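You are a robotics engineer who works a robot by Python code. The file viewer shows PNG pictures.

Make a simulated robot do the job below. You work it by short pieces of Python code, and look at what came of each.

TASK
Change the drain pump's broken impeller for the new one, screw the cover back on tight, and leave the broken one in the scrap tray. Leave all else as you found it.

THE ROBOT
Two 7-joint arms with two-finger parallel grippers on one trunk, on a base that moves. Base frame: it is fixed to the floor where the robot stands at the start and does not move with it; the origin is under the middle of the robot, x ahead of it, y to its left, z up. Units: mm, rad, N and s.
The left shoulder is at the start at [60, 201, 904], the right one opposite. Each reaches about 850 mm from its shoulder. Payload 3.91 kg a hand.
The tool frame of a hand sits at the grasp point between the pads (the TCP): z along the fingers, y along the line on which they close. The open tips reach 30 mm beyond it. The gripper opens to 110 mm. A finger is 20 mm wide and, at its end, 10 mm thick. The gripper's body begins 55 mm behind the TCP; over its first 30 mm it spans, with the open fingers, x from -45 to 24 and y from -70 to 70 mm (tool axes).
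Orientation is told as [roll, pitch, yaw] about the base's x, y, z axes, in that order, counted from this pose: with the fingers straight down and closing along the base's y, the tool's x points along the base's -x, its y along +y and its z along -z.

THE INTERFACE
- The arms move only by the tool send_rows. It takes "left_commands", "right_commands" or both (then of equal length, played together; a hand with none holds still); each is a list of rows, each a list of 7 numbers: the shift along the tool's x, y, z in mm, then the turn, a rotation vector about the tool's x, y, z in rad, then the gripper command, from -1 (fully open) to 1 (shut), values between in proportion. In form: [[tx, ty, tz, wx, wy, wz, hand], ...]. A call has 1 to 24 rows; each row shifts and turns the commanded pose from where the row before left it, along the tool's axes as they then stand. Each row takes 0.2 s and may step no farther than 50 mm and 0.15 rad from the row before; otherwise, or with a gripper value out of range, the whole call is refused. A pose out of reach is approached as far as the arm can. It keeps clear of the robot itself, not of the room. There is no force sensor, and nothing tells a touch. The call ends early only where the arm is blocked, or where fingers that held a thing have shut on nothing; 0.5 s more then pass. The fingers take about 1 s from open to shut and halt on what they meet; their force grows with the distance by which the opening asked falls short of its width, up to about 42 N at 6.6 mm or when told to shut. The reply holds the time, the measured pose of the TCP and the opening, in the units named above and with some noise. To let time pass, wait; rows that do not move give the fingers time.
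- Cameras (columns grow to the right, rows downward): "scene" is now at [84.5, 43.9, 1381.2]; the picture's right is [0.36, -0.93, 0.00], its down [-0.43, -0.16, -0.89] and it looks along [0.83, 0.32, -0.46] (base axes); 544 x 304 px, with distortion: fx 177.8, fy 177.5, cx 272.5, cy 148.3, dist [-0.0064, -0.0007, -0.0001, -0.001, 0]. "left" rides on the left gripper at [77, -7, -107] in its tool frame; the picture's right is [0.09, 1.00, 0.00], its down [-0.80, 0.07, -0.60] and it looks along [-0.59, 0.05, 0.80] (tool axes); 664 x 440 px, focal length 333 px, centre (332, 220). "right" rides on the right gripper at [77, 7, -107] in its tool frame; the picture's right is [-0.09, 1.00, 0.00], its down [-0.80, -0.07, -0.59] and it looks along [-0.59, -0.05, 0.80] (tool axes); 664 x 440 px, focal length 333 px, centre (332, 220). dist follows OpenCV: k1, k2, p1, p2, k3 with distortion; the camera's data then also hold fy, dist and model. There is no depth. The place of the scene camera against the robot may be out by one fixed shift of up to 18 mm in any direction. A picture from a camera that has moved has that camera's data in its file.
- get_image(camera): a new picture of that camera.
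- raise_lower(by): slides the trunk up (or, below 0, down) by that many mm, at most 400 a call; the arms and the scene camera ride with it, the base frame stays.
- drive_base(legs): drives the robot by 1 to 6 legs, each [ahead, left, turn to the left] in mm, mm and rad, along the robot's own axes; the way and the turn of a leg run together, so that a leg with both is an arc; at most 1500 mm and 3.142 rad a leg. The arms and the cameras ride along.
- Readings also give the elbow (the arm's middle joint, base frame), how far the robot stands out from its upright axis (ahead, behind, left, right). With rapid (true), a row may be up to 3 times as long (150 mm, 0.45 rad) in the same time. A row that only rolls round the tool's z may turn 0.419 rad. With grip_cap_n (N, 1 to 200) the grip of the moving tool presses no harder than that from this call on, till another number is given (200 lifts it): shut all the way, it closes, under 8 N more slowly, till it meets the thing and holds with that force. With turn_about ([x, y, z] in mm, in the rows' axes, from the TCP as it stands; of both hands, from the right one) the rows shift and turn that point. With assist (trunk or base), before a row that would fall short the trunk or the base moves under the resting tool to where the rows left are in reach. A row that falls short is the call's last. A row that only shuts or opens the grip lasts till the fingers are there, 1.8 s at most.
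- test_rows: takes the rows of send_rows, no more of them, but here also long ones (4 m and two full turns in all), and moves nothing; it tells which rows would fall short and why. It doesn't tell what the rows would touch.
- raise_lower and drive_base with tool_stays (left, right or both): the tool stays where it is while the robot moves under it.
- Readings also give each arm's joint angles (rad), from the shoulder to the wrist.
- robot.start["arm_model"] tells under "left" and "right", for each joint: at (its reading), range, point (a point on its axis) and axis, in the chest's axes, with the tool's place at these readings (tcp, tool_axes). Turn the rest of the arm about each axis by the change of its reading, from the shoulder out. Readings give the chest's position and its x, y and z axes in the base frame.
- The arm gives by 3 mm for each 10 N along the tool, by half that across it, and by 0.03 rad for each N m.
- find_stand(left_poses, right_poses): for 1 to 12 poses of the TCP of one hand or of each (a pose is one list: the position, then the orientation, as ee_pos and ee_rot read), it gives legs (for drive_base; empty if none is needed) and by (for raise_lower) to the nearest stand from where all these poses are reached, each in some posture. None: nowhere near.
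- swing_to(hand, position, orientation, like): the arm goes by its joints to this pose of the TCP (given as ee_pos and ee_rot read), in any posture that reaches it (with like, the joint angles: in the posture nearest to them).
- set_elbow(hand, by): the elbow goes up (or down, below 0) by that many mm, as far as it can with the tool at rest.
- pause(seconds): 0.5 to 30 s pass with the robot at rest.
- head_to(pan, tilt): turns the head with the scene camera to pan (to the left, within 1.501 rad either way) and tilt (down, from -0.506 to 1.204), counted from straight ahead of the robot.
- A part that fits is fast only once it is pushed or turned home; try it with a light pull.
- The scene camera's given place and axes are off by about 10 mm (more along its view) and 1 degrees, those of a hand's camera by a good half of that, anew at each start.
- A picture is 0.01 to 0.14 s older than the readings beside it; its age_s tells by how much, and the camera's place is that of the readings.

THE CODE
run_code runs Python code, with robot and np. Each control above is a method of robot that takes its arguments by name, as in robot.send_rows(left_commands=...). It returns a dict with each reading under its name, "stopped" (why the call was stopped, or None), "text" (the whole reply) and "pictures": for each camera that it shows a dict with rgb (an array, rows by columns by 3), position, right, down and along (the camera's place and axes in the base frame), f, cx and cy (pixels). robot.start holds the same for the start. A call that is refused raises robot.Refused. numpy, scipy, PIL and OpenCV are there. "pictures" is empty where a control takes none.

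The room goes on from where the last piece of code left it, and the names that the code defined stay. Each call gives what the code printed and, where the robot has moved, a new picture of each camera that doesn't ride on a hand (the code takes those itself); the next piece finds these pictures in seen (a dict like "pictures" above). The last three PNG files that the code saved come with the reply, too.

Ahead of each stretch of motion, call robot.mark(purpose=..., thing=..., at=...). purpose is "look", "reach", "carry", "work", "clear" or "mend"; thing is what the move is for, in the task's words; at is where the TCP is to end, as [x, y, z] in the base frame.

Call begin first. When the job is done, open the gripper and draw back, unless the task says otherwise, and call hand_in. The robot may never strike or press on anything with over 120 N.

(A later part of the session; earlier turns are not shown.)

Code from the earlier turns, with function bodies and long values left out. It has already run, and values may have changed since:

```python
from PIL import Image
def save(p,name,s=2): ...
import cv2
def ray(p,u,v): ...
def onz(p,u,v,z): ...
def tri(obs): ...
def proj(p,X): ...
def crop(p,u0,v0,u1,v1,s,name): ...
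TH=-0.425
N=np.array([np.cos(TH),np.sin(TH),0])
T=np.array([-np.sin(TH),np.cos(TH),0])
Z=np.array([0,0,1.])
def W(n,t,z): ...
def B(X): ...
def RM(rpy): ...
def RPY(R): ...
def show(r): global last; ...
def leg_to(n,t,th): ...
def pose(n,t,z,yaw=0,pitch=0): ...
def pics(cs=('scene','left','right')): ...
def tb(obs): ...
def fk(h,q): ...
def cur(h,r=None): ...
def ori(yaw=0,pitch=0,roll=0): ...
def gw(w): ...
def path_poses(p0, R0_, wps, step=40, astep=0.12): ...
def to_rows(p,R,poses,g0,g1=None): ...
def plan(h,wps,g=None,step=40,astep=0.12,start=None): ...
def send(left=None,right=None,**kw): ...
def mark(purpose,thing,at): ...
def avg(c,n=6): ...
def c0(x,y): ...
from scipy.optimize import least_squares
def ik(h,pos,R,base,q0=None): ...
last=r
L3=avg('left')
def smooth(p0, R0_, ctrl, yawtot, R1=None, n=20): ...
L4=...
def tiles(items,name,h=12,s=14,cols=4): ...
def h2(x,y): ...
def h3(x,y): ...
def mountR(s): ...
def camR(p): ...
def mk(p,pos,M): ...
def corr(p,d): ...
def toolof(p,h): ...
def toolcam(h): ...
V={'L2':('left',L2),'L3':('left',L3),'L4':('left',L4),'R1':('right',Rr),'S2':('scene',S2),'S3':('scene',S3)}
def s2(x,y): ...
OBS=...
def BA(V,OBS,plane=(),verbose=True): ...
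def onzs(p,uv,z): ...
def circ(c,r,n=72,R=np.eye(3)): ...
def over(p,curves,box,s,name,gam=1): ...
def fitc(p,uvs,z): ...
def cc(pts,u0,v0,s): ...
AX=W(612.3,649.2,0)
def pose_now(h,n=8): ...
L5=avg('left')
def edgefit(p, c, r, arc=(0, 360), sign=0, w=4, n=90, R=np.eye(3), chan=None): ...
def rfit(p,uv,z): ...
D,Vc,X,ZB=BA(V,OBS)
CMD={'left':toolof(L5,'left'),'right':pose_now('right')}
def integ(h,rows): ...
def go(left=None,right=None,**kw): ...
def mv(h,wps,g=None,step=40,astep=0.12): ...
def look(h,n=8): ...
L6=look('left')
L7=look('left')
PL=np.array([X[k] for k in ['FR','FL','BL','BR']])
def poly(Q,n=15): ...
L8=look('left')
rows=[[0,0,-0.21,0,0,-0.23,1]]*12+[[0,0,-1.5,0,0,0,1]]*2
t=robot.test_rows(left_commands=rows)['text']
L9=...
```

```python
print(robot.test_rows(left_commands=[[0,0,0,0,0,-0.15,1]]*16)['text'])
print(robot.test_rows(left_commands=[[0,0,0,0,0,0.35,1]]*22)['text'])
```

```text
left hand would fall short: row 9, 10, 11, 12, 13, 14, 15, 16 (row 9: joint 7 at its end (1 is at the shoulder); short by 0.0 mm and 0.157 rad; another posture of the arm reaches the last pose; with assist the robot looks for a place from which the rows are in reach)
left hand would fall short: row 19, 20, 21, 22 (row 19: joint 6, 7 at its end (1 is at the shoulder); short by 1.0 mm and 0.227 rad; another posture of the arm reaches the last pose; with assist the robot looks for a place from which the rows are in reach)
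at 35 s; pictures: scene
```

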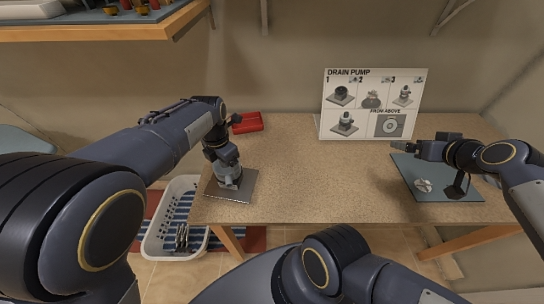

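```python
TURN=5.16
mark('work','drain pump cover',CMD['left'][0])
LS=[]
for k,a in enumerate([0.42,0.4,0.34]):
    r=go(left=[[0,0,0.1 if k==0 else -0.05,0,0,-a/3,1]]*3);TURN+=a
    p=look('left',3);LS.append(p)
    ez=(toolof(p,'left')[0][2]+r['left_ee_pos'][2])/2-CMD['left'][0][2];print('TURN',TURN,'ez',ez)
    if ez>-1.9 or r['stopped']:break
over(corr(p,D['left']),[poly(PL)],(132,0,532,300),3,'a.png')
```

```text
stopped: None t 36.1 base [389.3, 390.8, 0.084] chest [389.8, 387.4, 1017.2]
left B [609.3 650.4 989.5] rot [-0.001, -0.004, 2.46] w 87.1 q [-1.133, 0.869, -0.682, 1.408, 0.229, 1.211, 2.871] elbow [ 316.  647. 1301.]
right B [ 605.5   84.1 1077.7] rot [-0.001, -0.899, -0.471] w 110.1 q [0.086, -0.85, -0.846, 2.014, -0.442, 0.634, -0.515] elbow [ 151.  198. 1235.]
left meas [611.15 650.44 988.26] rpy [-0.002 -0.001  2.886] err [-1.26 -0.13 -4.74] rot err mrad [2.5 0.4 6.2]
TURN 5.58 ez -4.1201043360426866
stopped: None t 37.1 base [389.3, 390.8, 0.084] chest [389.7, 387.1, 1017.1]
left B [609.1 650.  988.1] rot [-0.003, -0.002, 2.866] w 87.1 q [-1.325, 1.07, -1.117, 1.407, 0.616, 1.33, 3.014] elbow [ 320.  568. 1270.]
right B [ 605.3   84.3 1077.9] rot [-0.002, -0.9, -0.469] w 110.1 q [0.087, -0.85, -0.845, 2.016, -0.44, 0.634, -0.515] elbow [ 152.  196. 1236.]
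left meas [610.38 650.65 989.02] rpy [-0.001 -0.002  3.291] err [-2.02  0.09 -4.13] rot err mrad [ 1.1  1.9 10.7]
TURN 5.98 ez -4.590611646106936
stopped: None t 38.1 base [389.3, 390.8, 0.084] chest [390.7, 387.6, 1019.3]
left B [609.4 648.9 989.2] rot [0.002, -0.006, -3.085] w 87.1 q [-1.37, 1.623, -1.862, 1.405, 1.312, 1.831, 3.009] elbow [ 363.  476. 1118.]
right B [ 605.4   84.4 1077.9] rot [-0.002, -0.9, -0.469] w 110.1 q [0.089, -0.85, -0.845, 2.018, -0.442, 0.632, -0.515] elbow [ 151.  195. 1235.]
left meas [610.63 649.48 990.01] rpy [-0.    -0.004 -2.657] err [-1.78 -1.09 -3.29] rot err mrad [-1.5  3.7  6.1]
TURN 6.32 ez -3.6971230857316186
at 38 s; pictures: scene, a.png
```

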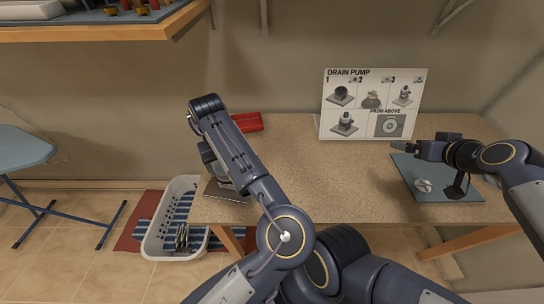

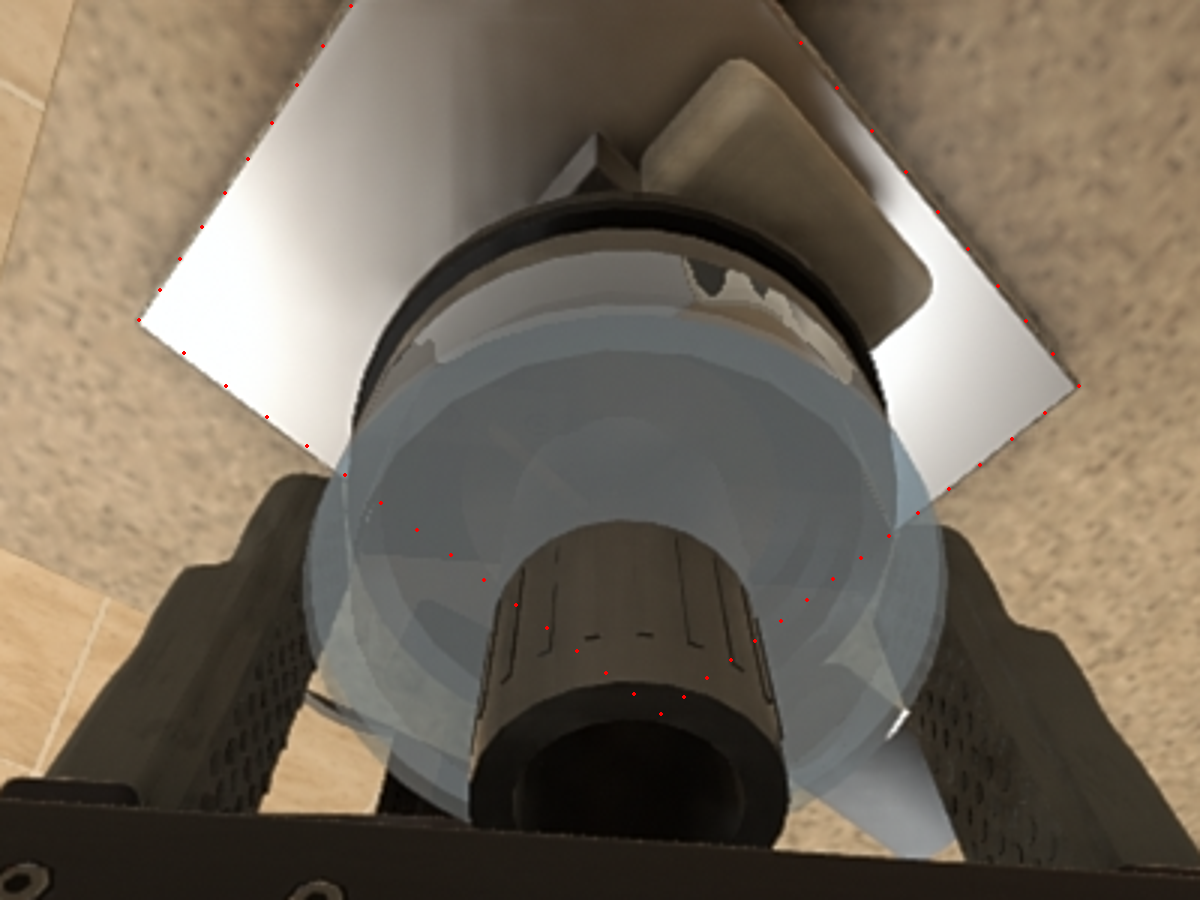

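```python
p,R=CMD['left'];print(B(p),RPY(R)-[0,0,TH])
mark('reach','drain pump cover',p-3.3*Z)
rows=[[0,0,3,0,0,0,1],[0,0,0,0,0,0,-1],[0,0,-16,0,0,0.1,-1],[0,0,-16,0,0,0.0,-1]]+[[0,0,0,0,0,5.4/16,-1]]*16
t=robot.test_rows(left_commands=rows)['text'];print(t)
if 'every row' in t:
    go(left=rows)
    L10=look('left',3)
    over(corr(L10,D['left']),[poly(PL),circ(AX+984*Z,44.2)],(132,0,532,300),3,'a.png')
    pc=corr(L10,D['left']);uv=edgefit(pc,AX+984*Z,44.2,w=7)
    for z in [983,984,985]:
        c,r,e,u=rfit(pc,uv,z);tp,tR=toolof(L10,'left');print(B(c),round(r,2),round(e,2),len(u),'tool',tR.T@(c-tp))
```

```text
[612.409 650.568 993.302] [ 0.     0.    -2.663]
every row is in reach
stopped: None t 43.1 base [389.3, 390.8, 0.084] chest [391.3, 388.1, 1017.7]
left B [ 610.8  647.8 1023.2] rot [0.005, -0.001, -2.304] w 109.9 q [-1.201, 0.873, -0.803, 1.346, 0.3, 1.319, -1.939] elbow [ 304.  633. 1306.]
right B [ 605.7   83.9 1077.4] rot [0.0, -0.898, -0.469] w 110.1 q [0.087, -0.85, -0.845, 2.014, -0.44, 0.635, -0.515] elbow [ 154.  198. 1236.]
left meas [ 610.62  648.83 1022.85] rpy [ 0.001 -0.002 -1.878] err [-1.79 -1.74  0.55] rot err mrad [-2.1 -0.3  1.6]
[612.365 648.574 983.   ] 44.62 0.36 53 tool [ 0.363  1.707 39.852]
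[612.456 649.103 984.   ] 44.32 0.36 53 tool [ 0.893  1.634 38.851]
[612.547 649.632 985.   ] 44.03 0.35 53 tool [ 1.422  1.562 37.85 ]
at 43 s; pictures: scene, a.png
```

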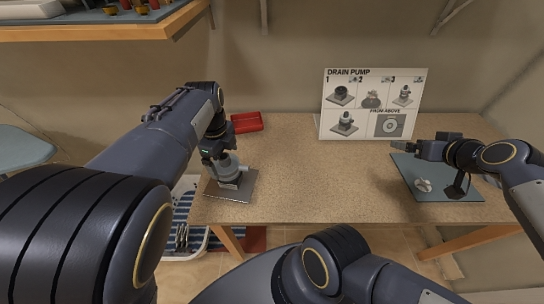

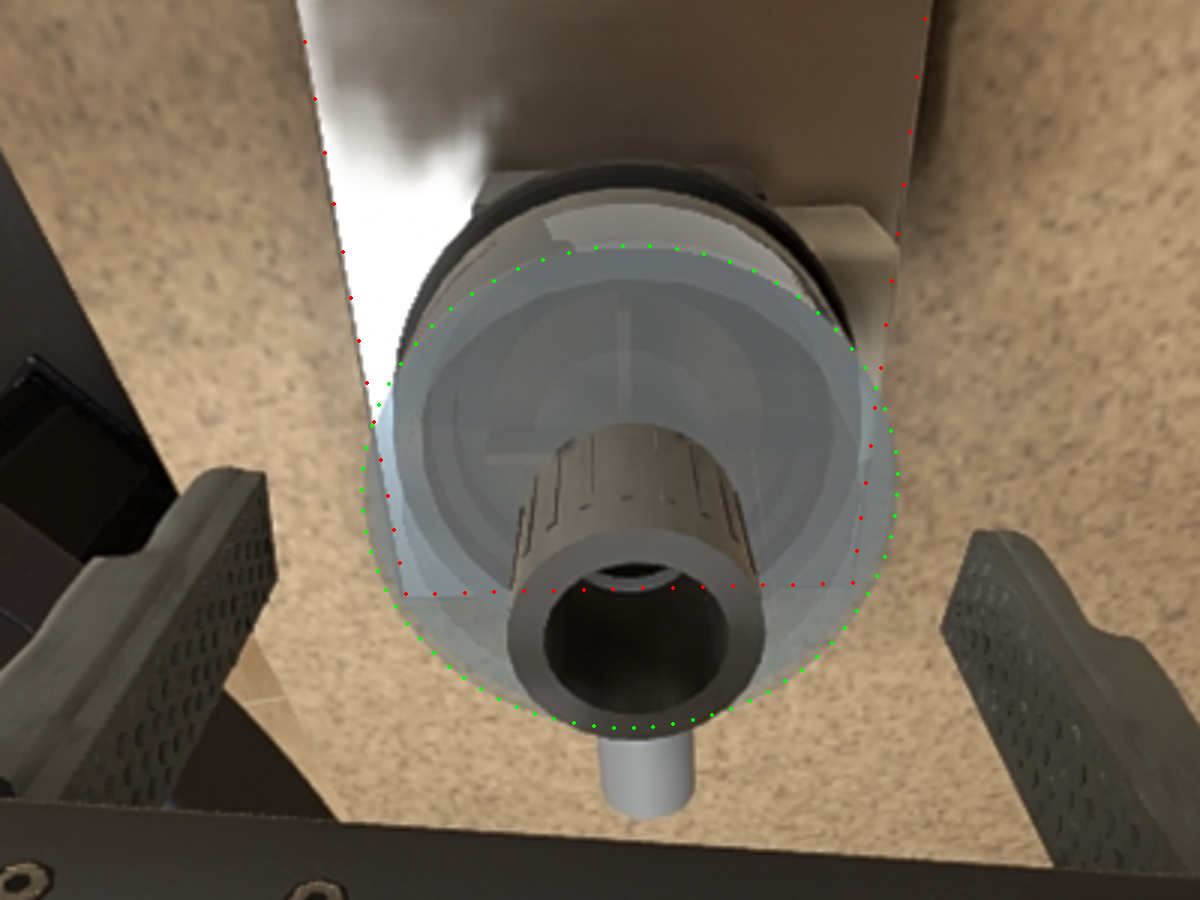

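```python
p,R=CMD['left']
mark('reach','drain pump cover',p-32.3*Z)
go(left=[[0.3,0.7,16.15,0,0,0,-1]]*2+[[0,0,0,0,0,0,1]])
L11=look('left',3);GRIP1=CMD['left'];z0=(toolof(L11,'left')[0][2]+last['left_ee_pos'][2])/2;print('z0',z0,B(GRIP1[0]))
mark('work','drain pump cover',CMD['left'][0]+4*Z)
LS=[]
for k in range(9):
    a=0.54
    rows=[[0,0,-0.115-(1.0 if k==0 else 0),0,0,-a/3,1]]*3
    r=robot.send_rows(left_commands=rows);last=r;integ('left',rows);TURN+=a
    p=look('left',3);LS.append(p)
    zz=(toolof(p,'left')[0][2]+r['left_ee_pos'][2])/2;ex=zz-z0-(TURN-6.32)*0.637
    print('TURN',round(TURN,2),'above thread',round(ex,2),r['left_joint angles'],r['stopped'])
    if ex>1.9 or r['stopped']:break
over(corr(p,D['left']),[poly(PL)],(132,0,532,300),3,'a.png')
```

```text
stopped: None t 45.0 base [389.3, 390.8, 0.084] chest [390.3, 386.9, 1018.7]
left B [612.2 650.6 989.9] rot [-0.002, -0.002, -2.304] w 86.3 q [-1.187, 0.918, -0.796, 1.395, 0.332, 1.239, -1.963] elbow [ 314.  624. 1297.]
right B [ 605.4   83.9 1077.5] rot [0.001, -0.901, -0.472] w 110.1 q [0.086, -0.85, -0.846, 2.016, -0.442, 0.634, -0.515] elbow [ 154.  198. 1236.]
left meas [612.73 650.26 988.9 ] rpy [-0.001 -0.    -1.88 ] err [-1.2  -0.46 -1.1 ] rot err mrad [0.2 0.9 0.4]
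z0 989.3992392041016 [613.926 650.714 990.002]
left meas [613.63 649.52 989.88] rpy [-0.002 -0.003 -1.337] err [-0.29 -1.19 -3.47] rot err mrad [-2.9  1.7  2.5]
TURN 6.86 above thread 0.29 [-1.244, 0.967, -0.918, 1.396, 0.436, 1.267, -1.496] None
left meas [613.24 649.38 989.24] rpy [-0.002 -0.002 -0.798] err [-0.69 -1.33 -4.46] rot err mrad [-2.8  0.1  2.4]
TURN 7.4 above thread -0.77 [-1.295, 1.033, -1.047, 1.395, 0.555, 1.307, -1.033] None
left meas [614.49 650.61 990.78] rpy [-0.    -0.002 -0.258] err [ 0.56 -0.1  -3.26] rot err mrad [-0.8 -2.1  2.4]
TURN 7.94 above thread -0.19 [-1.335, 1.098, -1.162, 1.396, 0.66, 1.353, -0.562] None
left meas [612.71 649.49 992.09] rpy [-0.001 -0.001  0.285] err [-1.21 -1.23 -2.29] rot err mrad [-0.4 -1.4  5.3]
TURN 8.48 above thread 0.62 [-1.363, 1.166, -1.271, 1.395, 0.759, 1.405, -0.08] None
left meas [614.09 651.13 990.56] rpy [-0.002 -0.001  0.82 ] err [ 0.16  0.41 -4.17] rot err mrad [-0.4 -1.8 -0.2]
TURN 9.02 above thread -0.34 [-1.382, 1.236, -1.368, 1.395, 0.852, 1.461, 0.401] None
left meas [613.72 650.08 991.55] rpy [-0.001  0.001  1.359] err [-0.21 -0.64 -3.53] rot err mrad [-0.8 -1.  -1.3]
TURN 9.56 above thread 0.66 [-1.395, 1.3, -1.454, 1.398, 0.935, 1.515, 0.895] None
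left meas [612.79 650.96 992.3 ] rpy [-0.002 -0.     1.904] err [-1.14  0.25 -3.12] rot err mrad [ 0.7 -1.6  4.3]
TURN 10.1 above thread 0.89 [-1.398, 1.363, -1.536, 1.396, 1.011, 1.574, 1.401] None
left meas [612.64 650.18 991.86] rpy [-0.001 -0.001  2.446] err [-1.28 -0.53 -3.9 ] rot err mrad [1.4 0.  5.5]
TURN 10.64 above thread -0.02 [-1.4, 1.414, -1.606, 1.395, 1.072, 1.627, 1.916] None
left meas [613.14 651.35 991.99] rpy [-0.001  0.001  2.986] err [-0.78  0.64 -4.12] rot err mrad [ 0.6 -1.5  6. ]
TURN 11.18 above thread -0.1 [-1.396, 1.471, -1.677, 1.395, 1.138, 1.681, 2.428] None
at 54 s; pictures: scene, a.png
```

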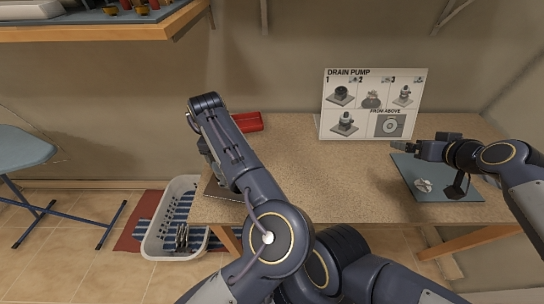

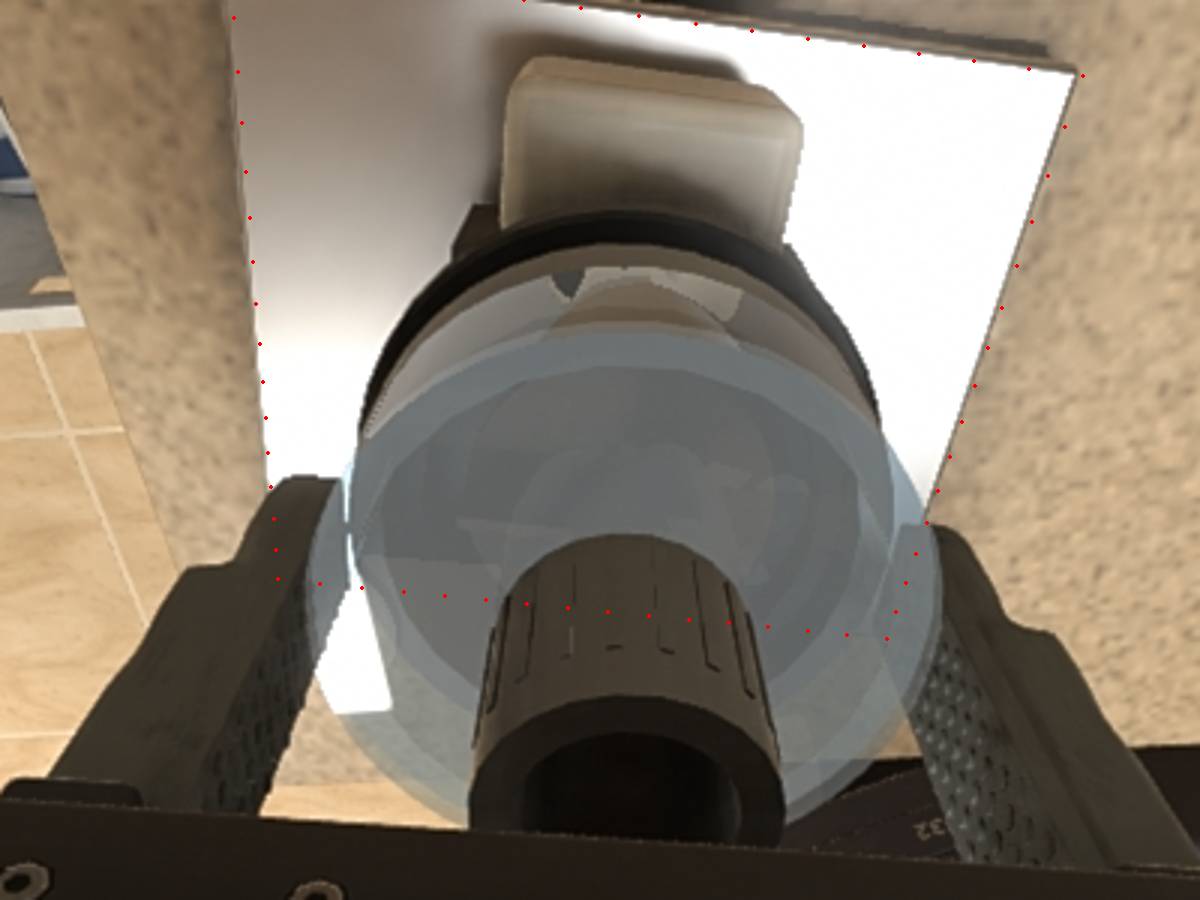

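```python
from scipy.ndimage import map_coordinates,gaussian_filter
def edge_at(p,Xp,t,w=4,sign=0):
    q,qt=proj(p,np.array([Xp,Xp+0.2*t]));tt=qt-q;nn=np.array([tt[1],-tt[0]])/np.linalg.norm(tt)
    s=np.arange(-w,w+.01,0.1);pts=q+np.outer(s,nn)
    if pts.min()<1 or pts[:,0].max()>662 or pts[:,1].max()>438:return None
    pr=np.stack([map_coordinates(p['rgb'][...,k],[pts[:,1],pts[:,0]],order=1,output=float) for k in range(3)],1)
    g=gaussian_filter(pr,(6,0),order=(1,0),mode='nearest');m=np.linalg.norm(g,axis=1);i=np.argmax(m)
    if 0<i<len(s)-1 and m[i]>0.6:return pts[i],nn
def ortho(p,c,half=200,res=1.,z=854):
    g=np.arange(-half,half,res);a,b=np.meshgrid(g,g)
    Q=c[None]*[1,1,0]+z*Z+np.outer(-b.ravel(),N)+np.outer(-a.ravel(),T);uv=proj(p,Q).astype(np.float32)
    uv[(Q-p['position'])@p['along']<5]=-100
    return cv2.remap(p['rgb'],uv[:,0].reshape(a.shape),uv[:,1].reshape(a.shape),cv2.INTER_LINEAR),uv.reshape(a.shape+(2,))
def platefit(p):
    pc=corr(p,D['left']);d=np.zeros(3)
    for it in range(2):
        q=dict(pc);q['position']=pc['position']+d;E=[]
        for i in range(4):
            a,b=PL[i],PL[(i+1)%4];t=(b-a)/np.linalg.norm(b-a)
            for s in np.linspace(.03,.97,40):
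                Xp=a+(b-a)*s;u,v=proj(q,Xp)[0]
                if v>150 or ((u-340)/105)**2+((v-165)/110)**2<1:continue
                e=edge_at(q,Xp,t)
                if e:E.append((Xp,*e))
        XX,uu,nn=[np.array(x) for x in zip(*E)]
        def f(d):
            q['position']=pc['position']+d;return ((proj(q,XX)-uu)*nn).sum(1)
        s=least_squares(f,d,loss='soft_l1',f_scale=0.4);d=s.x
    return B(toolof(p,'left')[0]+d).round(2),len(E),np.std(s.fun).round(2)
for p in [L6,L7,L8,L9,L11]+LS:print(platefit(p))
show(last)
Image.fromarray(np.concatenate([p['rgb'][50:130,325:355] for p in [L11]+LS],1)).resize((1500,400),Image.BICUBIC).save('b.png')
```

```text
(array([611.04, 649.4 , 985.98]), 67, np.float64(1.08))
(array([611.17, 649.32, 986.01]), 62, np.float64(1.29))
Traceback (most recent call last):
  File "code26", line 31, in <module>
    for p in [L6,L7,L8,L9,L11]+LS:print(platefit(p))
                                        ~~~~~~~~^^^
  File "code26", line 26, in platefit
    XX,uu,nn=[np.array(x) for x in zip(*E)]
    ^^^^^^^^
ValueError: not enough values to unpack (expected 3, got 0)
at 54 s; pictures: none, as the robot has not moved
```

```python
def handmask(h,uv):
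    u,v=uv[...,0],uv[...,1]
    return (u>2)&(u<661)&(v>2)&(v<250)&~((u>90)&(u<600)&(v>145))
def texmatch(pa,pb,c=None,z=853.5,half=260,res=1.,hs=14,sr=10,pump=True,thr=0.6):
    c=AX if c is None else c
    O=[]
    for p in (pa,pb):
        im,uv=ortho(p,c,half,res,z);g=np.log(im.astype(np.float32).mean(2)+10);g=cv2.GaussianBlur(g,(0,0),0.9)-cv2.GaussianBlur(g,(0,0),4)
        m=handmask(None,uv)
        gg=np.arange(-half,half,res);a,b=np.meshgrid(gg,gg);cb=B(c);n_=cb[0]-b;t_=cb[1]-a
        m&=(n_>478)&(t_<772)
        if pump:
            k=np.zeros((440,664),np.uint8);hull=cv2.convexHull(proj(p,np.r_[PL,PL-18*Z,circ(AX+990*Z,48,16)]).clip(-3000,3000).astype(np.int32));cv2.fillConvexPoly(k,hull,1);k=cv2.dilate(k,np.ones((9,9)))
            m&=cv2.remap(k,uv[...,0],uv[...,1],cv2.INTER_NEAREST)==0
        O.append((g,m,n_,t_))
    (ga,ma,n_,t_),(gb,mb,_,_)=O;A=[];Bq=[];n=len(ga)
    for i in range(hs+sr,n-hs-sr,hs):
        for j in range(hs+sr,n-hs-sr,hs):
            if not(ma[i-hs:i+hs+1,j-hs:j+hs+1].all() and mb[i-hs-2:i+hs+3,j-hs-2:j+hs+3].all()):continue
            s=cv2.matchTemplate(gb[i-hs-sr:i+hs+sr+1,j-hs-sr:j+hs+sr+1],ga[i-hs:i+hs+1,j-hs:j+hs+1],cv2.TM_CCOEFF_NORMED)
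            y,x=np.unravel_index(s.argmax(),s.shape)
            if s.max()<thr or min(x,y)==0 or max(x,y)==2*sr:continue
            dx=x-sr+(s[y,x-1]-s[y,x+1])/2/(s[y,x-1]+s[y,x+1]-2*s[y,x]);dy=y-sr+(s[y-1,x]-s[y+1,x])/2/(s[y-1,x]+s[y+1,x]-2*s[y,x])
            A.append(W(n_[i,j],t_[i,j],z));Bq.append(W(n_[i,j]-dy*res,t_[i,j]-dx*res,z))
    if len(A)<4:return None
    return proj(pa,np.array(A)),proj(pb,np.array(Bq))
LV={'L3':L3,'L4':L4,'L5':L5,'L6':L6,'L7':L7,'L8':L8,'L9':L9,'L10':L10,'L11':L11,**{'U%d'%i:p for i,p in enumerate(LS)}}
ks=list(LV);PM=[]
for i in range(len(ks)):
    for j in range(i+1,len(ks)):
        if i>1 and j-i>3 and not(ks[i] in('L6','L8','L9')):continue
        m=texmatch(corr(LV[ks[i]],D['left']),corr(LV[ks[j]],D['left']))
        if m:
            k=np.linspace(0,len(m[0])-1,min(20,len(m[0]))).astype(int);PM.append((i,m[0][k],j,m[1][k]))
print(len(PM))
def f(x):
    Vc=[corr(corr(LV[k],x[1+6*i:7+6*i]),D['left']) for i,k in enumerate(ks)]
    r=[((proj(Vc[j],onzs(Vc[i],a,x[0]))-b)/0.4).ravel() for i,a,j,b in PM]
    return np.concatenate(r+[(x[1:].reshape(-1,6)/[1,1,1,3,3,3]).ravel()])
s=least_squares(f,np.r_[853.5,np.zeros(6*len(ks))],loss='cauchy',max_nfev=25)
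print('bench z',s.x[0],np.median(np.abs(s.fun))*0.4)
for i,k in enumerate(ks):
    tp,tR=toolof(corr(LV[k],s.x[1+6*i:7+6*i]),'left');print(k,B(tp).round(2),(1000*B(tR[:,2])[:2]).round(1),B(toolof(LV[k],'left')[0]).round(1))
show(last)
```

```text
27
bench z 857.8167957763771 0.03958386197736985
L3 [ 514.39  833.2  1147.89] [-3.4  1.6] [ 514.   833.6 1148.1]
L4 [ 611.66  659.09 1065.02] [ 4.2 -2.3] [ 611.3  658.5 1066. ]
L5 [611.47 651.41 985.86] [-4.  4.] [611.2 652.3 986. ]
L6 [611.19 649.11 984.97] [-1.4  0.6] [610.9 649.8 984.5]
L7 [611.31 648.62 984.67] [ 0.5 -0.2] [610.9 649.  984.6]
L8 [615.24 649.74 986.48] [ 4.2 -4.2] [616.  648.9 987.2]
L9 [611.27 651.3  988.47] [0.9 1.2] [610.8 650.1 988.2]
L10 [ 611.45  649.18 1022.55] [ 2.  -1.4] [ 610.6  648.8 1022.9]
L11 [613.13 649.98 989.32] [-0.9 -0. ] [612.7 650.3 988.9]
U0 [613.44 650.35 989.77] [-1.9 -1.5] [613.6 649.5 989.9]
U1 [613.18 649.88 989.39] [-0.3 -2.5] [613.2 649.4 989.2]
U2 [613.21 650.31 990.68] [ 0.4 -1. ] [614.5 650.6 990.8]
U3 [612.93 650.1  990.85] [1.9 0. ] [612.7 649.5 992.1]
U4 [613.17 650.25 991.28] [0.5 0.1] [614.1 651.1 990.6]
U5 [613.72 650.08 991.55] [ 1.  -0.8] [613.7 650.1 991.5]
U6 [612.79 650.96 992.3 ] [1.6 0.7] [612.8 651.  992.3]
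U7 [612.89 649.99 992.3 ] [-0.   1.1] [612.6 650.2 991.9]
U8 [612.73 650.21 992.4 ] [ 0.3 -1.2] [613.1 651.4 992. ]
stopped: None t 53.9 base [389.3, 390.8, 0.084] chest [390.9, 388.2, 1020.1]
left B [612.  649.5 992.8] rot [-0.002, -0.002, 2.56] w 86.3 q [-1.396, 1.471, -1.677, 1.395, 1.138, 1.681, 2.428] elbow [ 348.  487. 1161.]
right B [ 606.2   84.9 1077.8] rot [-0.002, -0.899, -0.469] w 110.1 q [0.087, -0.85, -0.846, 2.016, -0.442, 0.634, -0.515] elbow [ 152.  193. 1234.]
at 54 s; pictures: none, as the robot has not moved
```

```python
def coverfit(p,ztop):
    pc=corr(p,D['left']);uv=edgefit(pc,AX+ztop*Z,44.2,w=7)
    c,r,e,u=rfit(pc,uv,ztop);tp,tR=toolof(p,'left');o=tR.T@(c-tp);print('cover',B(c),round(r,2),round(e,2),len(u),'tool',o);return o
p,R=CMD['left']
mark('reach','drain pump cover',p-3*Z)
rows=[[0,0,3,0,0,0,1],[0,0,0,0,0,0,-1],[0,0,-16,0,0,0.14,-1],[0,0,-16,0,0,0.14,-1]]+[[0,0,0,0,0,3.62/10,-1]]*10
t=robot.test_rows(left_commands=rows)['text'];print(t)
if 'every row' in t:
    go(left=rows)
    L12=look('left',3)
    over(corr(L12,D['left']),[poly(PL),circ(AX+987*Z,44.2)],(132,0,532,300),3,'a.png')
    coverfit(L12,987.1)
```

```text
every row is in reach
stopped: None t 57.6 base [389.3, 390.8, 0.084] chest [390.0, 387.7, 1020.3]
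left B [ 611.6  648.8 1026.1] rot [0.004, -0.005, -1.347] w 109.9 q [-1.293, 0.976, -1.033, 1.337, 0.494, 1.375, -1.112] elbow [ 307.  594. 1291.]
right B [ 605.    83.5 1077.6] rot [0.002, -0.901, -0.47] w 110.1 q [0.086, -0.85, -0.848, 2.018, -0.442, 0.632, -0.515] elbow [ 151.  193. 1239.]
left meas [ 611.91  649.57 1024.72] rpy [ 0.004 -0.005 -0.922] err [-2.02 -1.14 -0.39] rot err mrad [-1.8 -6.  -1.9]
cover [612.875 649.362 987.1  ] 44.15 0.26 52 tool [-0.56   0.504 37.622]
at 58 s; pictures: scene, a.png
```

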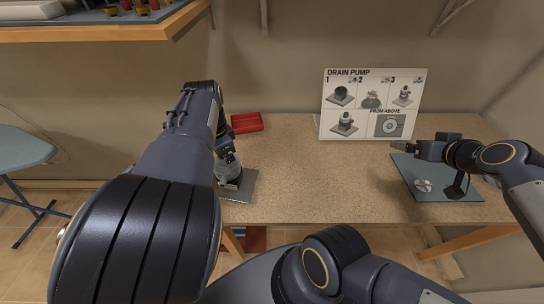

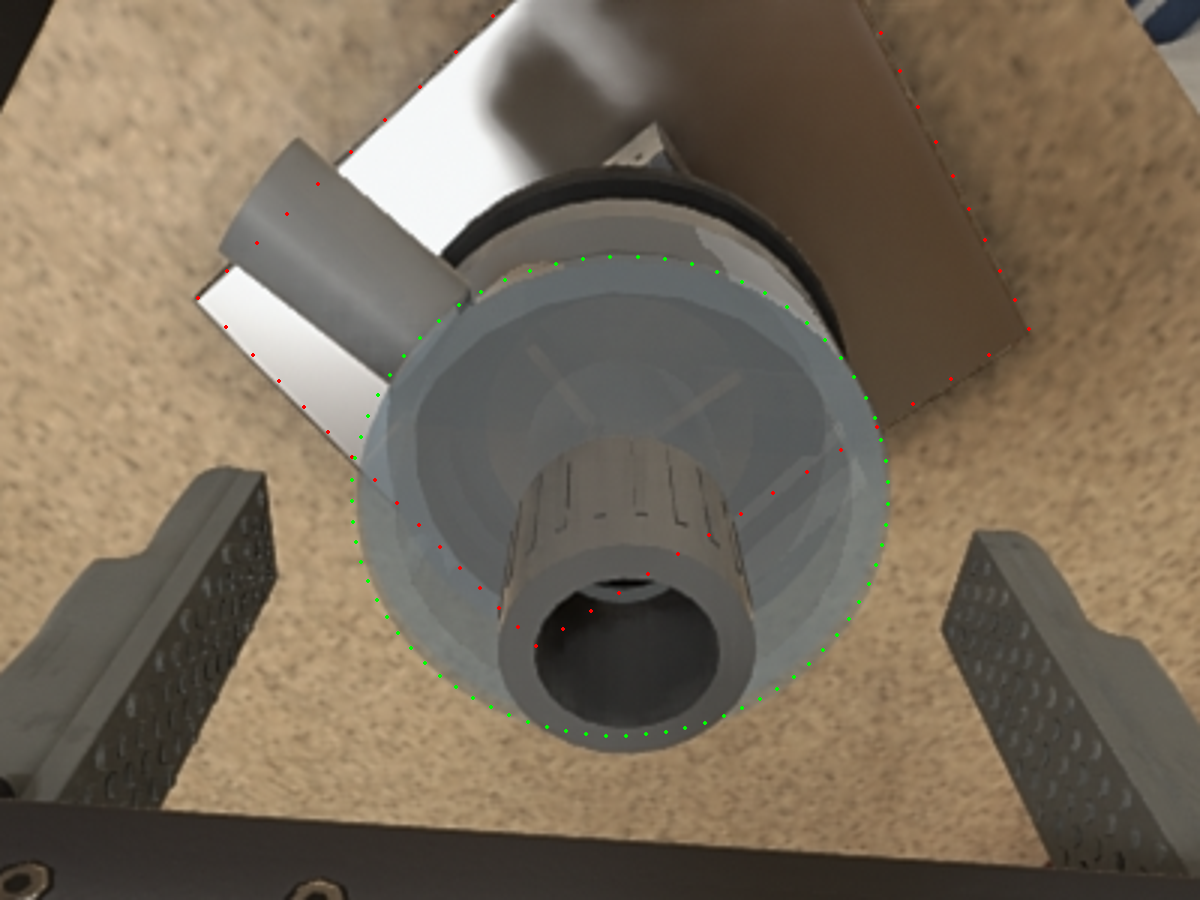

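```python
p,R=CMD['left']
mark('reach','drain pump cover',p-32*Z)
go(left=[[-0.3,-0.3,16,0,0,0,-1]]*2+[[0,0,0,0,0,0,1]])
L13=look('left',3);GRIP2=CMD['left'];z0=(toolof(L13,'left')[0][2]+last['left_ee_pos'][2])/2;print('z0',z0,B(GRIP2[0]));coverfit(L13,987.1)
z0=(z0+992.5)/2
mark('work','drain pump cover',CMD['left'][0]+5*Z)
LS2=[]
for k,a in enumerate([0.8,0.8,0.8,0.8,0.8]):
    rows=[[0,0,-0.1275-(0.875 if k==0 else 0),0,0,-a/4,1]]*4
    r=robot.send_rows(left_commands=rows);last=r;integ('left',rows);TURN+=a
    p=look('left',3);LS2.append(p)
    zz=(toolof(p,'left')[0][2]+r['left_ee_pos'][2])/2;ex=zz-z0-(TURN-11.18)*0.637
    print('TURN',round(TURN,2),'above thread',round(ex,2),r['left_joint angles'],r['stopped'])
    if ex>1.8 or r['stopped']:break
over(corr(p,D['left']),[poly(PL)],(132,0,532,300),3,'a.png')
```

```text
stopped: None t 59.6 base [389.4, 390.8, 0.084] chest [392.1, 386.9, 1019.8]
left B [612.8 648.9 992.5] rot [0.003, -0.002, -1.339] w 86.8 q [-1.281, 1.005, -1.0, 1.398, 0.508, 1.286, -1.119] elbow [ 316.  589. 1281.]
right B [ 606.3   84.7 1078.5] rot [0.0, -0.899, -0.471] w 110.1 q [0.086, -0.85, -0.848, 2.018, -0.442, 0.632, -0.515] elbow [ 151.  193. 1239.]
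left meas [613.36 649.78 990.76] rpy [ 0.004 -0.003 -0.914] err [-0.45 -0.1  -2.35] rot err mrad [-0.3 -4.7  5.8]
z0 991.6305365190551 [613.812 649.873 993.107]
cover [613.045 650.258 987.1  ] 44.0 0.38 55 tool [0.584 0.032 3.659]
left meas [614.16 650.11 991.84] rpy [ 0.003 -0.003 -0.118] err [ 0.35  0.24 -5.28] rot err mrad [ 3.  -3.2  2. ]
TURN 11.98 above thread -0.56 [-1.344, 1.11, -1.185, 1.393, 0.674, 1.363, -0.431] None
left meas [611.86 648.64 996.25] rpy [-0.005  0.004  0.681] err [-1.96 -1.23 -1.38] rot err mrad [-6.2  0.4  0.9]
TURN 12.78 above thread 4.04 [-1.377, 1.194, -1.323, 1.389, 0.805, 1.447, 0.291] None
at 62 s; pictures: scene, a.png
```

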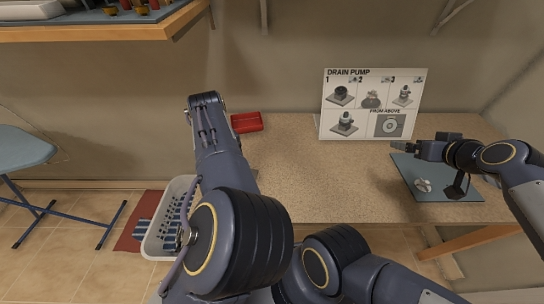

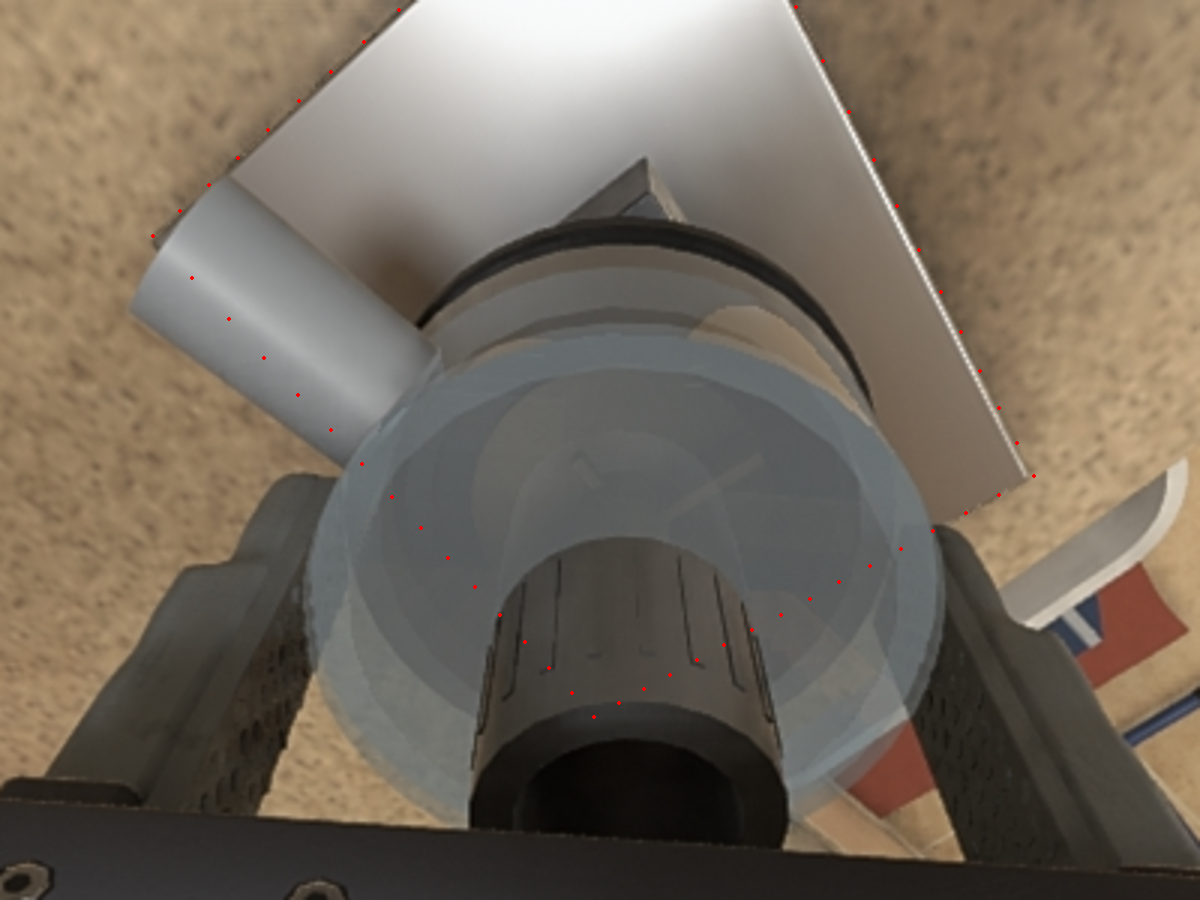

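```python
FREE=CMD['left'];LFREE=LS2[-1];p,R=FREE
mark('carry','drain pump cover',p+50*Z)
go(left=mv('left',[(p+8*Z,R),(p+50*Z,R)],step=14))
L14=look('left',3);LUP=CMD['left']
over(corr(L14,D['left']),[poly(PL)],(132,0,532,300),3,'a.png')
```

```text
stopped: None t 63.2 base [389.3, 390.8, 0.084] chest [391.5, 387.6, 1020.3]
left B [ 609.5  648.3 1048.5] rot [-0.004, 0.003, 0.252] w 86.8 q [-1.379, 1.141, -1.37, 1.292, 0.763, 1.564, 0.328] elbow [ 316.  545. 1255.]
right B [ 605.1   83.8 1076.9] rot [0.003, -0.901, -0.472] w 110.1 q [0.086, -0.85, -0.846, 2.018, -0.442, 0.632, -0.515] elbow [ 151.  196. 1238.]
left meas [ 610.61  648.86 1047.41] rpy [-0.003  0.004  0.68 ] err [-3.2  -1.01 -0.22] rot err mrad [-4.4  1.  -0.3]
at 63 s; pictures: scene, a.png
```

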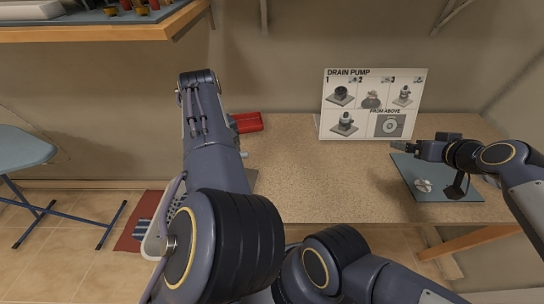

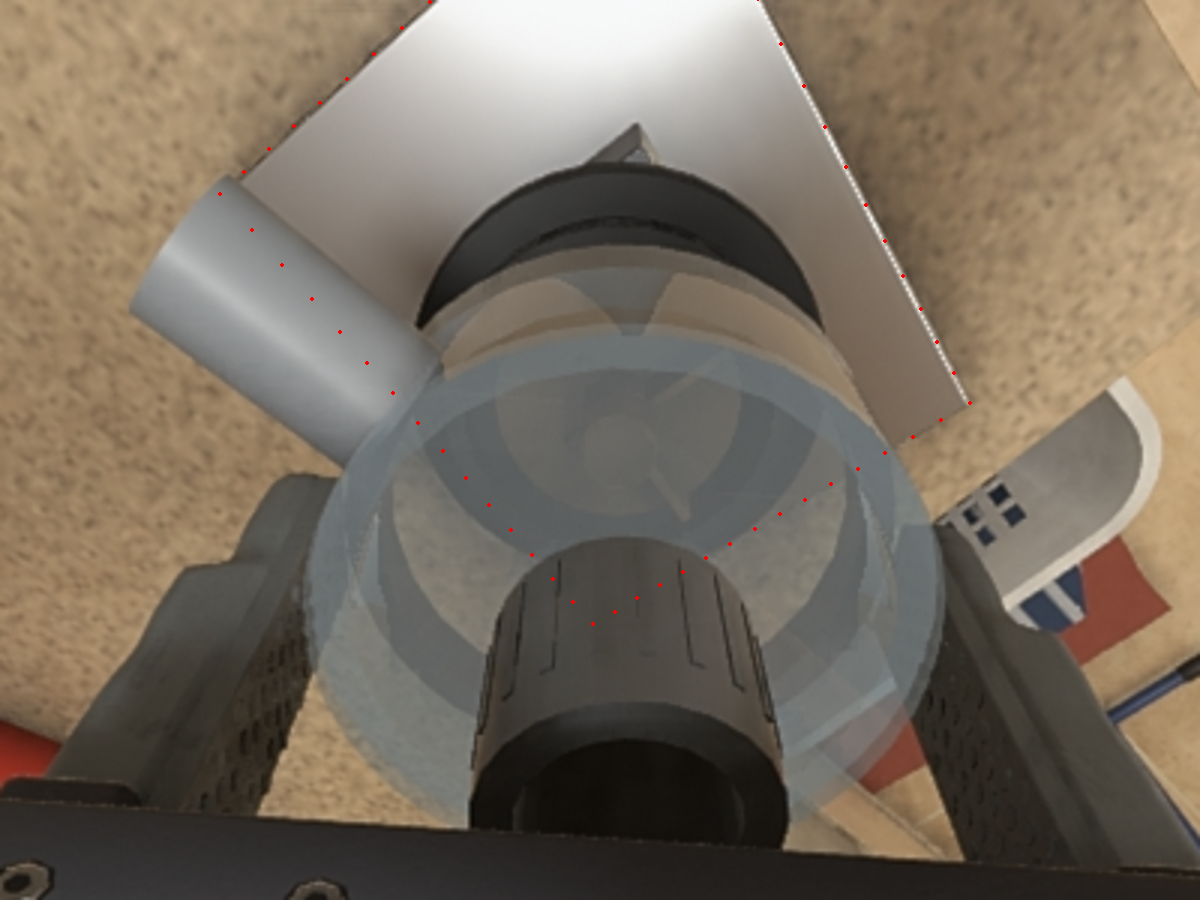

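```python
pl=W(540,855,1050);pr=W(606,645,1045)
lrows=mv('left',[(pl,ori(-0.05))],step=28)
p,R=CMD['right']
ps=smooth(p,R,[W(590,400,1060),pr],0.65,ori(0.6),18)
rrows=to_rows(p,R,ps,-1,gw(50))
t=robot.test_rows(left_commands=lrows+[[0,0,0,0,0,0,1]]*(18-len(lrows)),right_commands=rrows)['text'];print(t)
if 'every row' in t:
    mark('reach','broken impeller',pr)
    go(left=lrows,right=rrows)
    L15=look('left',4);R15=look('right',4);save(L15,'left.png');save(R15,'right.png')
```

```text
every row is in reach
stopped: None t 67.2 base [389.3, 390.8, 0.084] chest [392.0, 388.9, 1017.8]
left B [ 537.7  854.8 1048. ] rot [0.002, 0.0, -0.473] w 86.8 q [-1.14, 0.799, -1.347, 1.52, 0.433, 1.372, -0.738] elbow [ 300.  661. 1316.]
right B [ 605.3  646.9 1044.5] rot [-0.003, 0.002, 0.178] w 50.0 q [0.035, 0.473, 0.716, 1.635, -0.59, 1.412, 0.738] elbow [ 531.  347. 1302.]
left meas [ 539.04  855.08 1047.96] rpy [-0.     0.003 -0.048] err [-0.96  0.08 -2.04] rot err mrad [-0.3  3.   2. ]
right meas [ 605.21  647.97 1043.29] rpy [-0.004  0.002  0.603] err [-0.79  2.97 -1.71] rot err mrad [-3.9 -0.5  2.9]
at 67 s; pictures: scene, left.png, right.png
```

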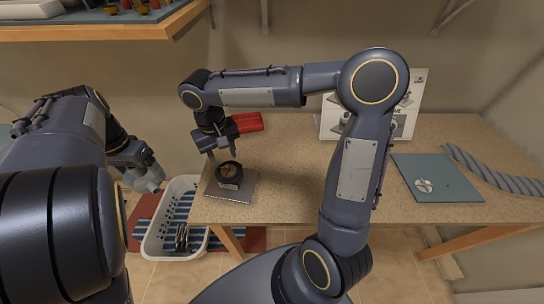

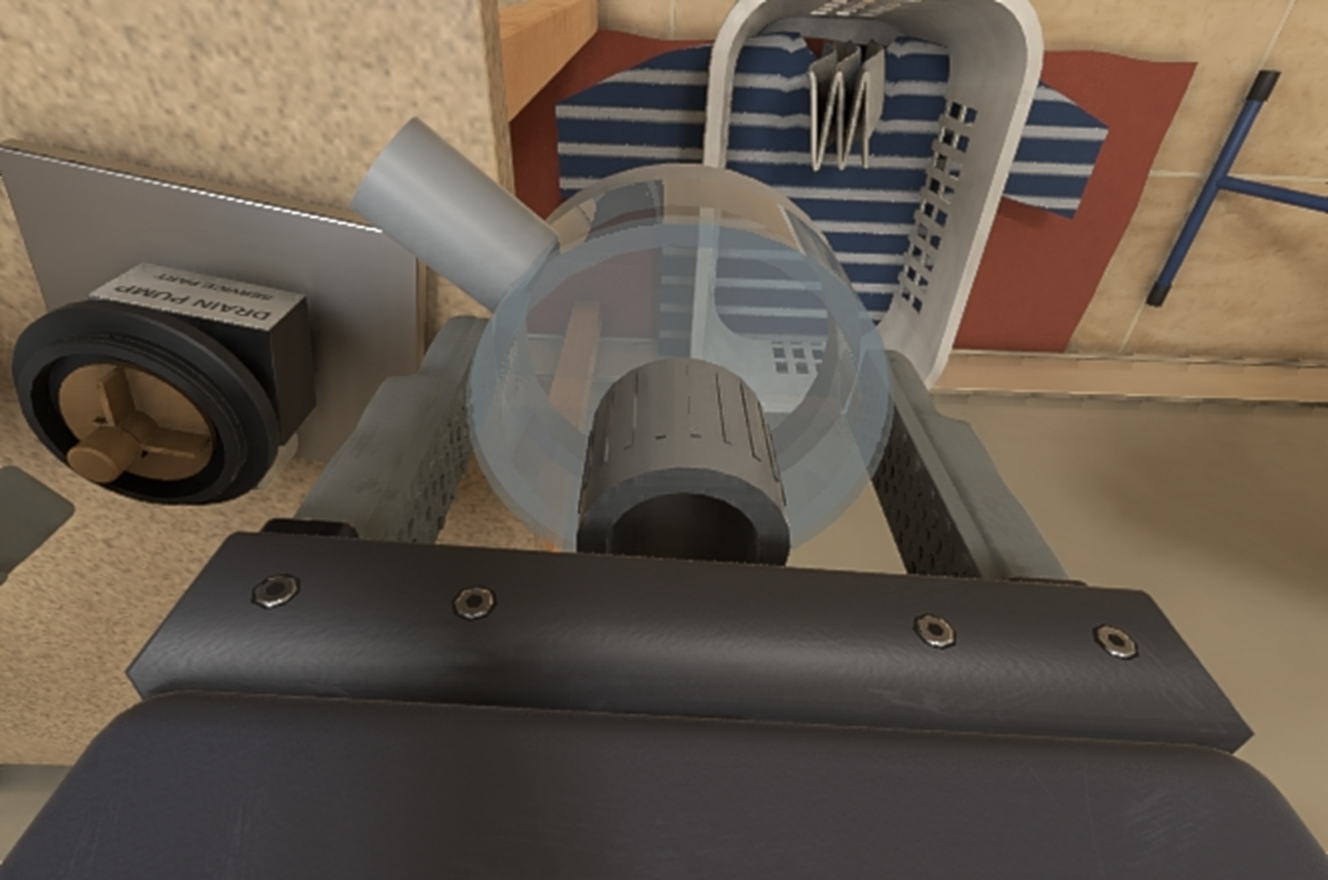

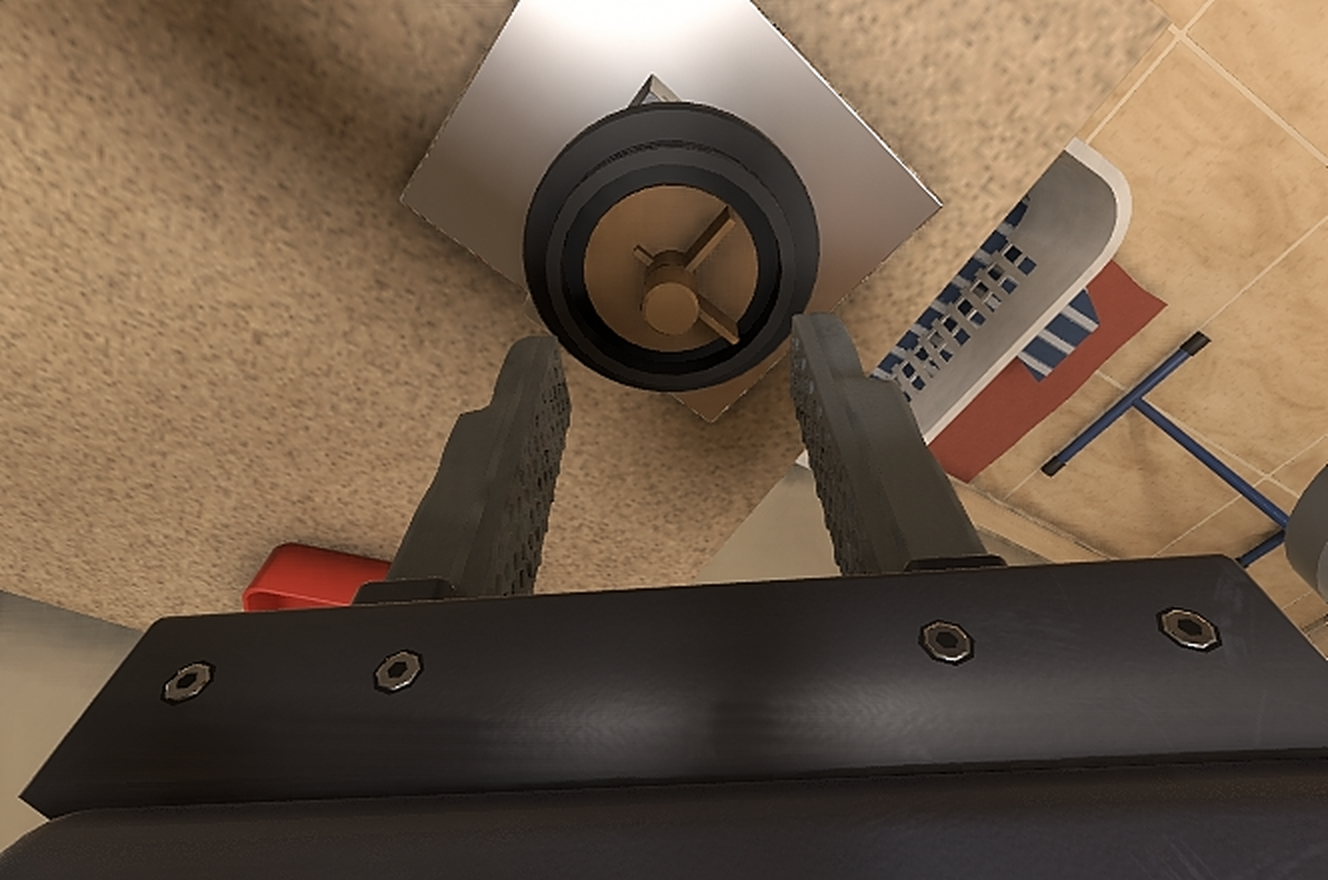

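```python
V['L15']=('left',L15);V['R15']=('right',R15);V['L14']=('left',L14);V['L12']=('left',L12)
OBS['BR']['R15']=h2(400,201);OBS['FL']['R15']=h2(942,205);OBS['BL']['R15']=h2(711,423)
OBS['FL']['L14']=cc([(970,404)],132,0,3)[0]
OBS['FL']['L12']=cc([(1030,330)],132,0,3)[0];OBS['BL']['L12']=OBS['FL'].pop('L12');OBS['FR']['L12']=cc([(195,298)],132,0,3)[0]
OBS['M1']={'R15':h2(652,74),'L15':h2(141,263),'L14':cc([(637,123)],132,0,3)[0]}
OBS['M2']={'L15':h2(306,293),'L12':cc([(656,122)],132,0,3)[0]}
OBS['HUB']={'R15':h2(670,308),'L15':h2(93,464)}
D,Vc,X,ZB=BA(V,OBS)
over(Vc['L15'],[],(0,140,150,260),8,'a.png',0.6)
over(Vc['R15'],[],(255,40,415,200),7,'b.png',0.6)
```

```text
rms 0.4809531592617127 geom [  9.426  29.632  55.084  23.827 -63.462  24.523  44.709 860.   ]
left [-2.29 -0.28 -3.6  11.05 -4.78 -2.01] +- [0.29 0.67 1.14 2.23 1.54 0.86]
right [-1.57 -1.58  7.74  1.76 -7.95  2.37] +- [0.18 0.67 1.11 2.59 1.34 0.8 ]
scene [ 4.51  8.01  5.67 -3.93  1.04 11.79] +- [ 5.39  6.09  5.01 10.26  9.27  6.41]
FR [529.5 580.9 871.7] {'L2': [-0.3, -0.4], 'L3': [-0.2, -0.1], 'R1': [0.2, -0.1], 'S2': [-0.4, -0.2], 'L12': [0.4, 0.0]}
FL [560.1 745.6 871.8] {'L2': [0.2, -0.4], 'L3': [0.3, -0.5], 'R1': [-0.2, 0.9], 'L4': [0.1, -0.1], 'S2': [0.6, -0.0], 'L5': [0.1, 0.2], 'R15': [0.2, 0.2], 'L14': [-0.1, 0.1]}
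BR [664.7 555.2 871.7] {'R1': [0.2, 0.1], 'L4': [0.2, -0.1], 'S2': [-0.3, -0.3], 'L5': [0.1, 0.1], 'R15': [0.1, -0.3]}
BL [695.3 719.9 871.8] {'L2': [-0.1, 0.3], 'L3': [0.5, 0.1], 'R15': [-0.0, -0.7], 'L12': [0.1, -0.0]}
TC [469.4 780.6 854. ] {'L2': [-0.3, 0.9], 'L3': [-0.4, 0.2], 'R1': [-0.3, -1.0], 'L4': [-0.8, -0.0], 'S2': [-0.4, 0.6], 'S3': [-0.1, -0.5]}
IN [ 612.6  649.6 1014.2] {'L2': [0.4, -0.2], 'L3': [-0.3, 0.5], 'L4': [-0.1, 0.1], 'S2': [0.3, 0.4], 'S3': [0.4, -0.0]}
MB [648.9 678.9 876. ] {'L5': [0.1, 0.1], 'L4': [-0.1, -0.1]}
M1 [575.8 622.  874.7] {'R15': [0.0, 0.3], 'L15': [0.0, 0.0], 'L14': [0.1, -0.3]}
M2 [589.1 688.9 870.9] {'L15': [0.3, 0.4], 'L12': [-0.4, -0.1]}
HUB [612.4 650.1 969.9] {'R15': [-0.1, 0.4], 'L15': [-0.1, -0.5]}
L2 [-0.05 -0.    0.14 -0.2  -0.51  0.09]
L3 [-0.15  0.17 -0.16 -0.16 -0.45 -0.77]
L4 [-0.41 -0.22 -0.43  1.11 -1.5  -0.23]
R1 [-0.09 -0.09  0.04  0.03 -0.38 -0.72]
S2 [-0.05  0.12 -0.05 -0.7  -0.43 -0.16]
S3 [ 0.06 -0.11  0.06  0.65  0.44  0.27]
L5 [ 0.3   0.45  0.12 -0.94  0.73  0.05]
L15 [ 0.09 -0.16  0.09  0.05  0.43  0.53]
R15 [ 0.16  0.24  0.17 -0.1   0.4   0.53]
L14 [-0.02 -0.2  -0.1   0.58 -0.12  0.09]
L12 [ 0.04 -0.02  0.11 -0.05  0.34 -0.12]
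[ 0.2  0.6  0.1 -0.7  0.3  0.2 -0.1 -0.2  0.1 -0.2 -0.1  0.3 -0.4 -0.3
  0.3  0.2 -0.7 -0.1 -0.7  1.6 -0.7 -0.3  0.1 -0.3  0.1  0.4  0.5 -0.4
 -0.4  0.2 -0.3  0.1  0.1 -0.4  0.4  0.3 -0.3 -0.1 -0.4 -0.5  1.5  0.3
 -1.1  0.3]
at 67 s; pictures: a.png, b.png
```

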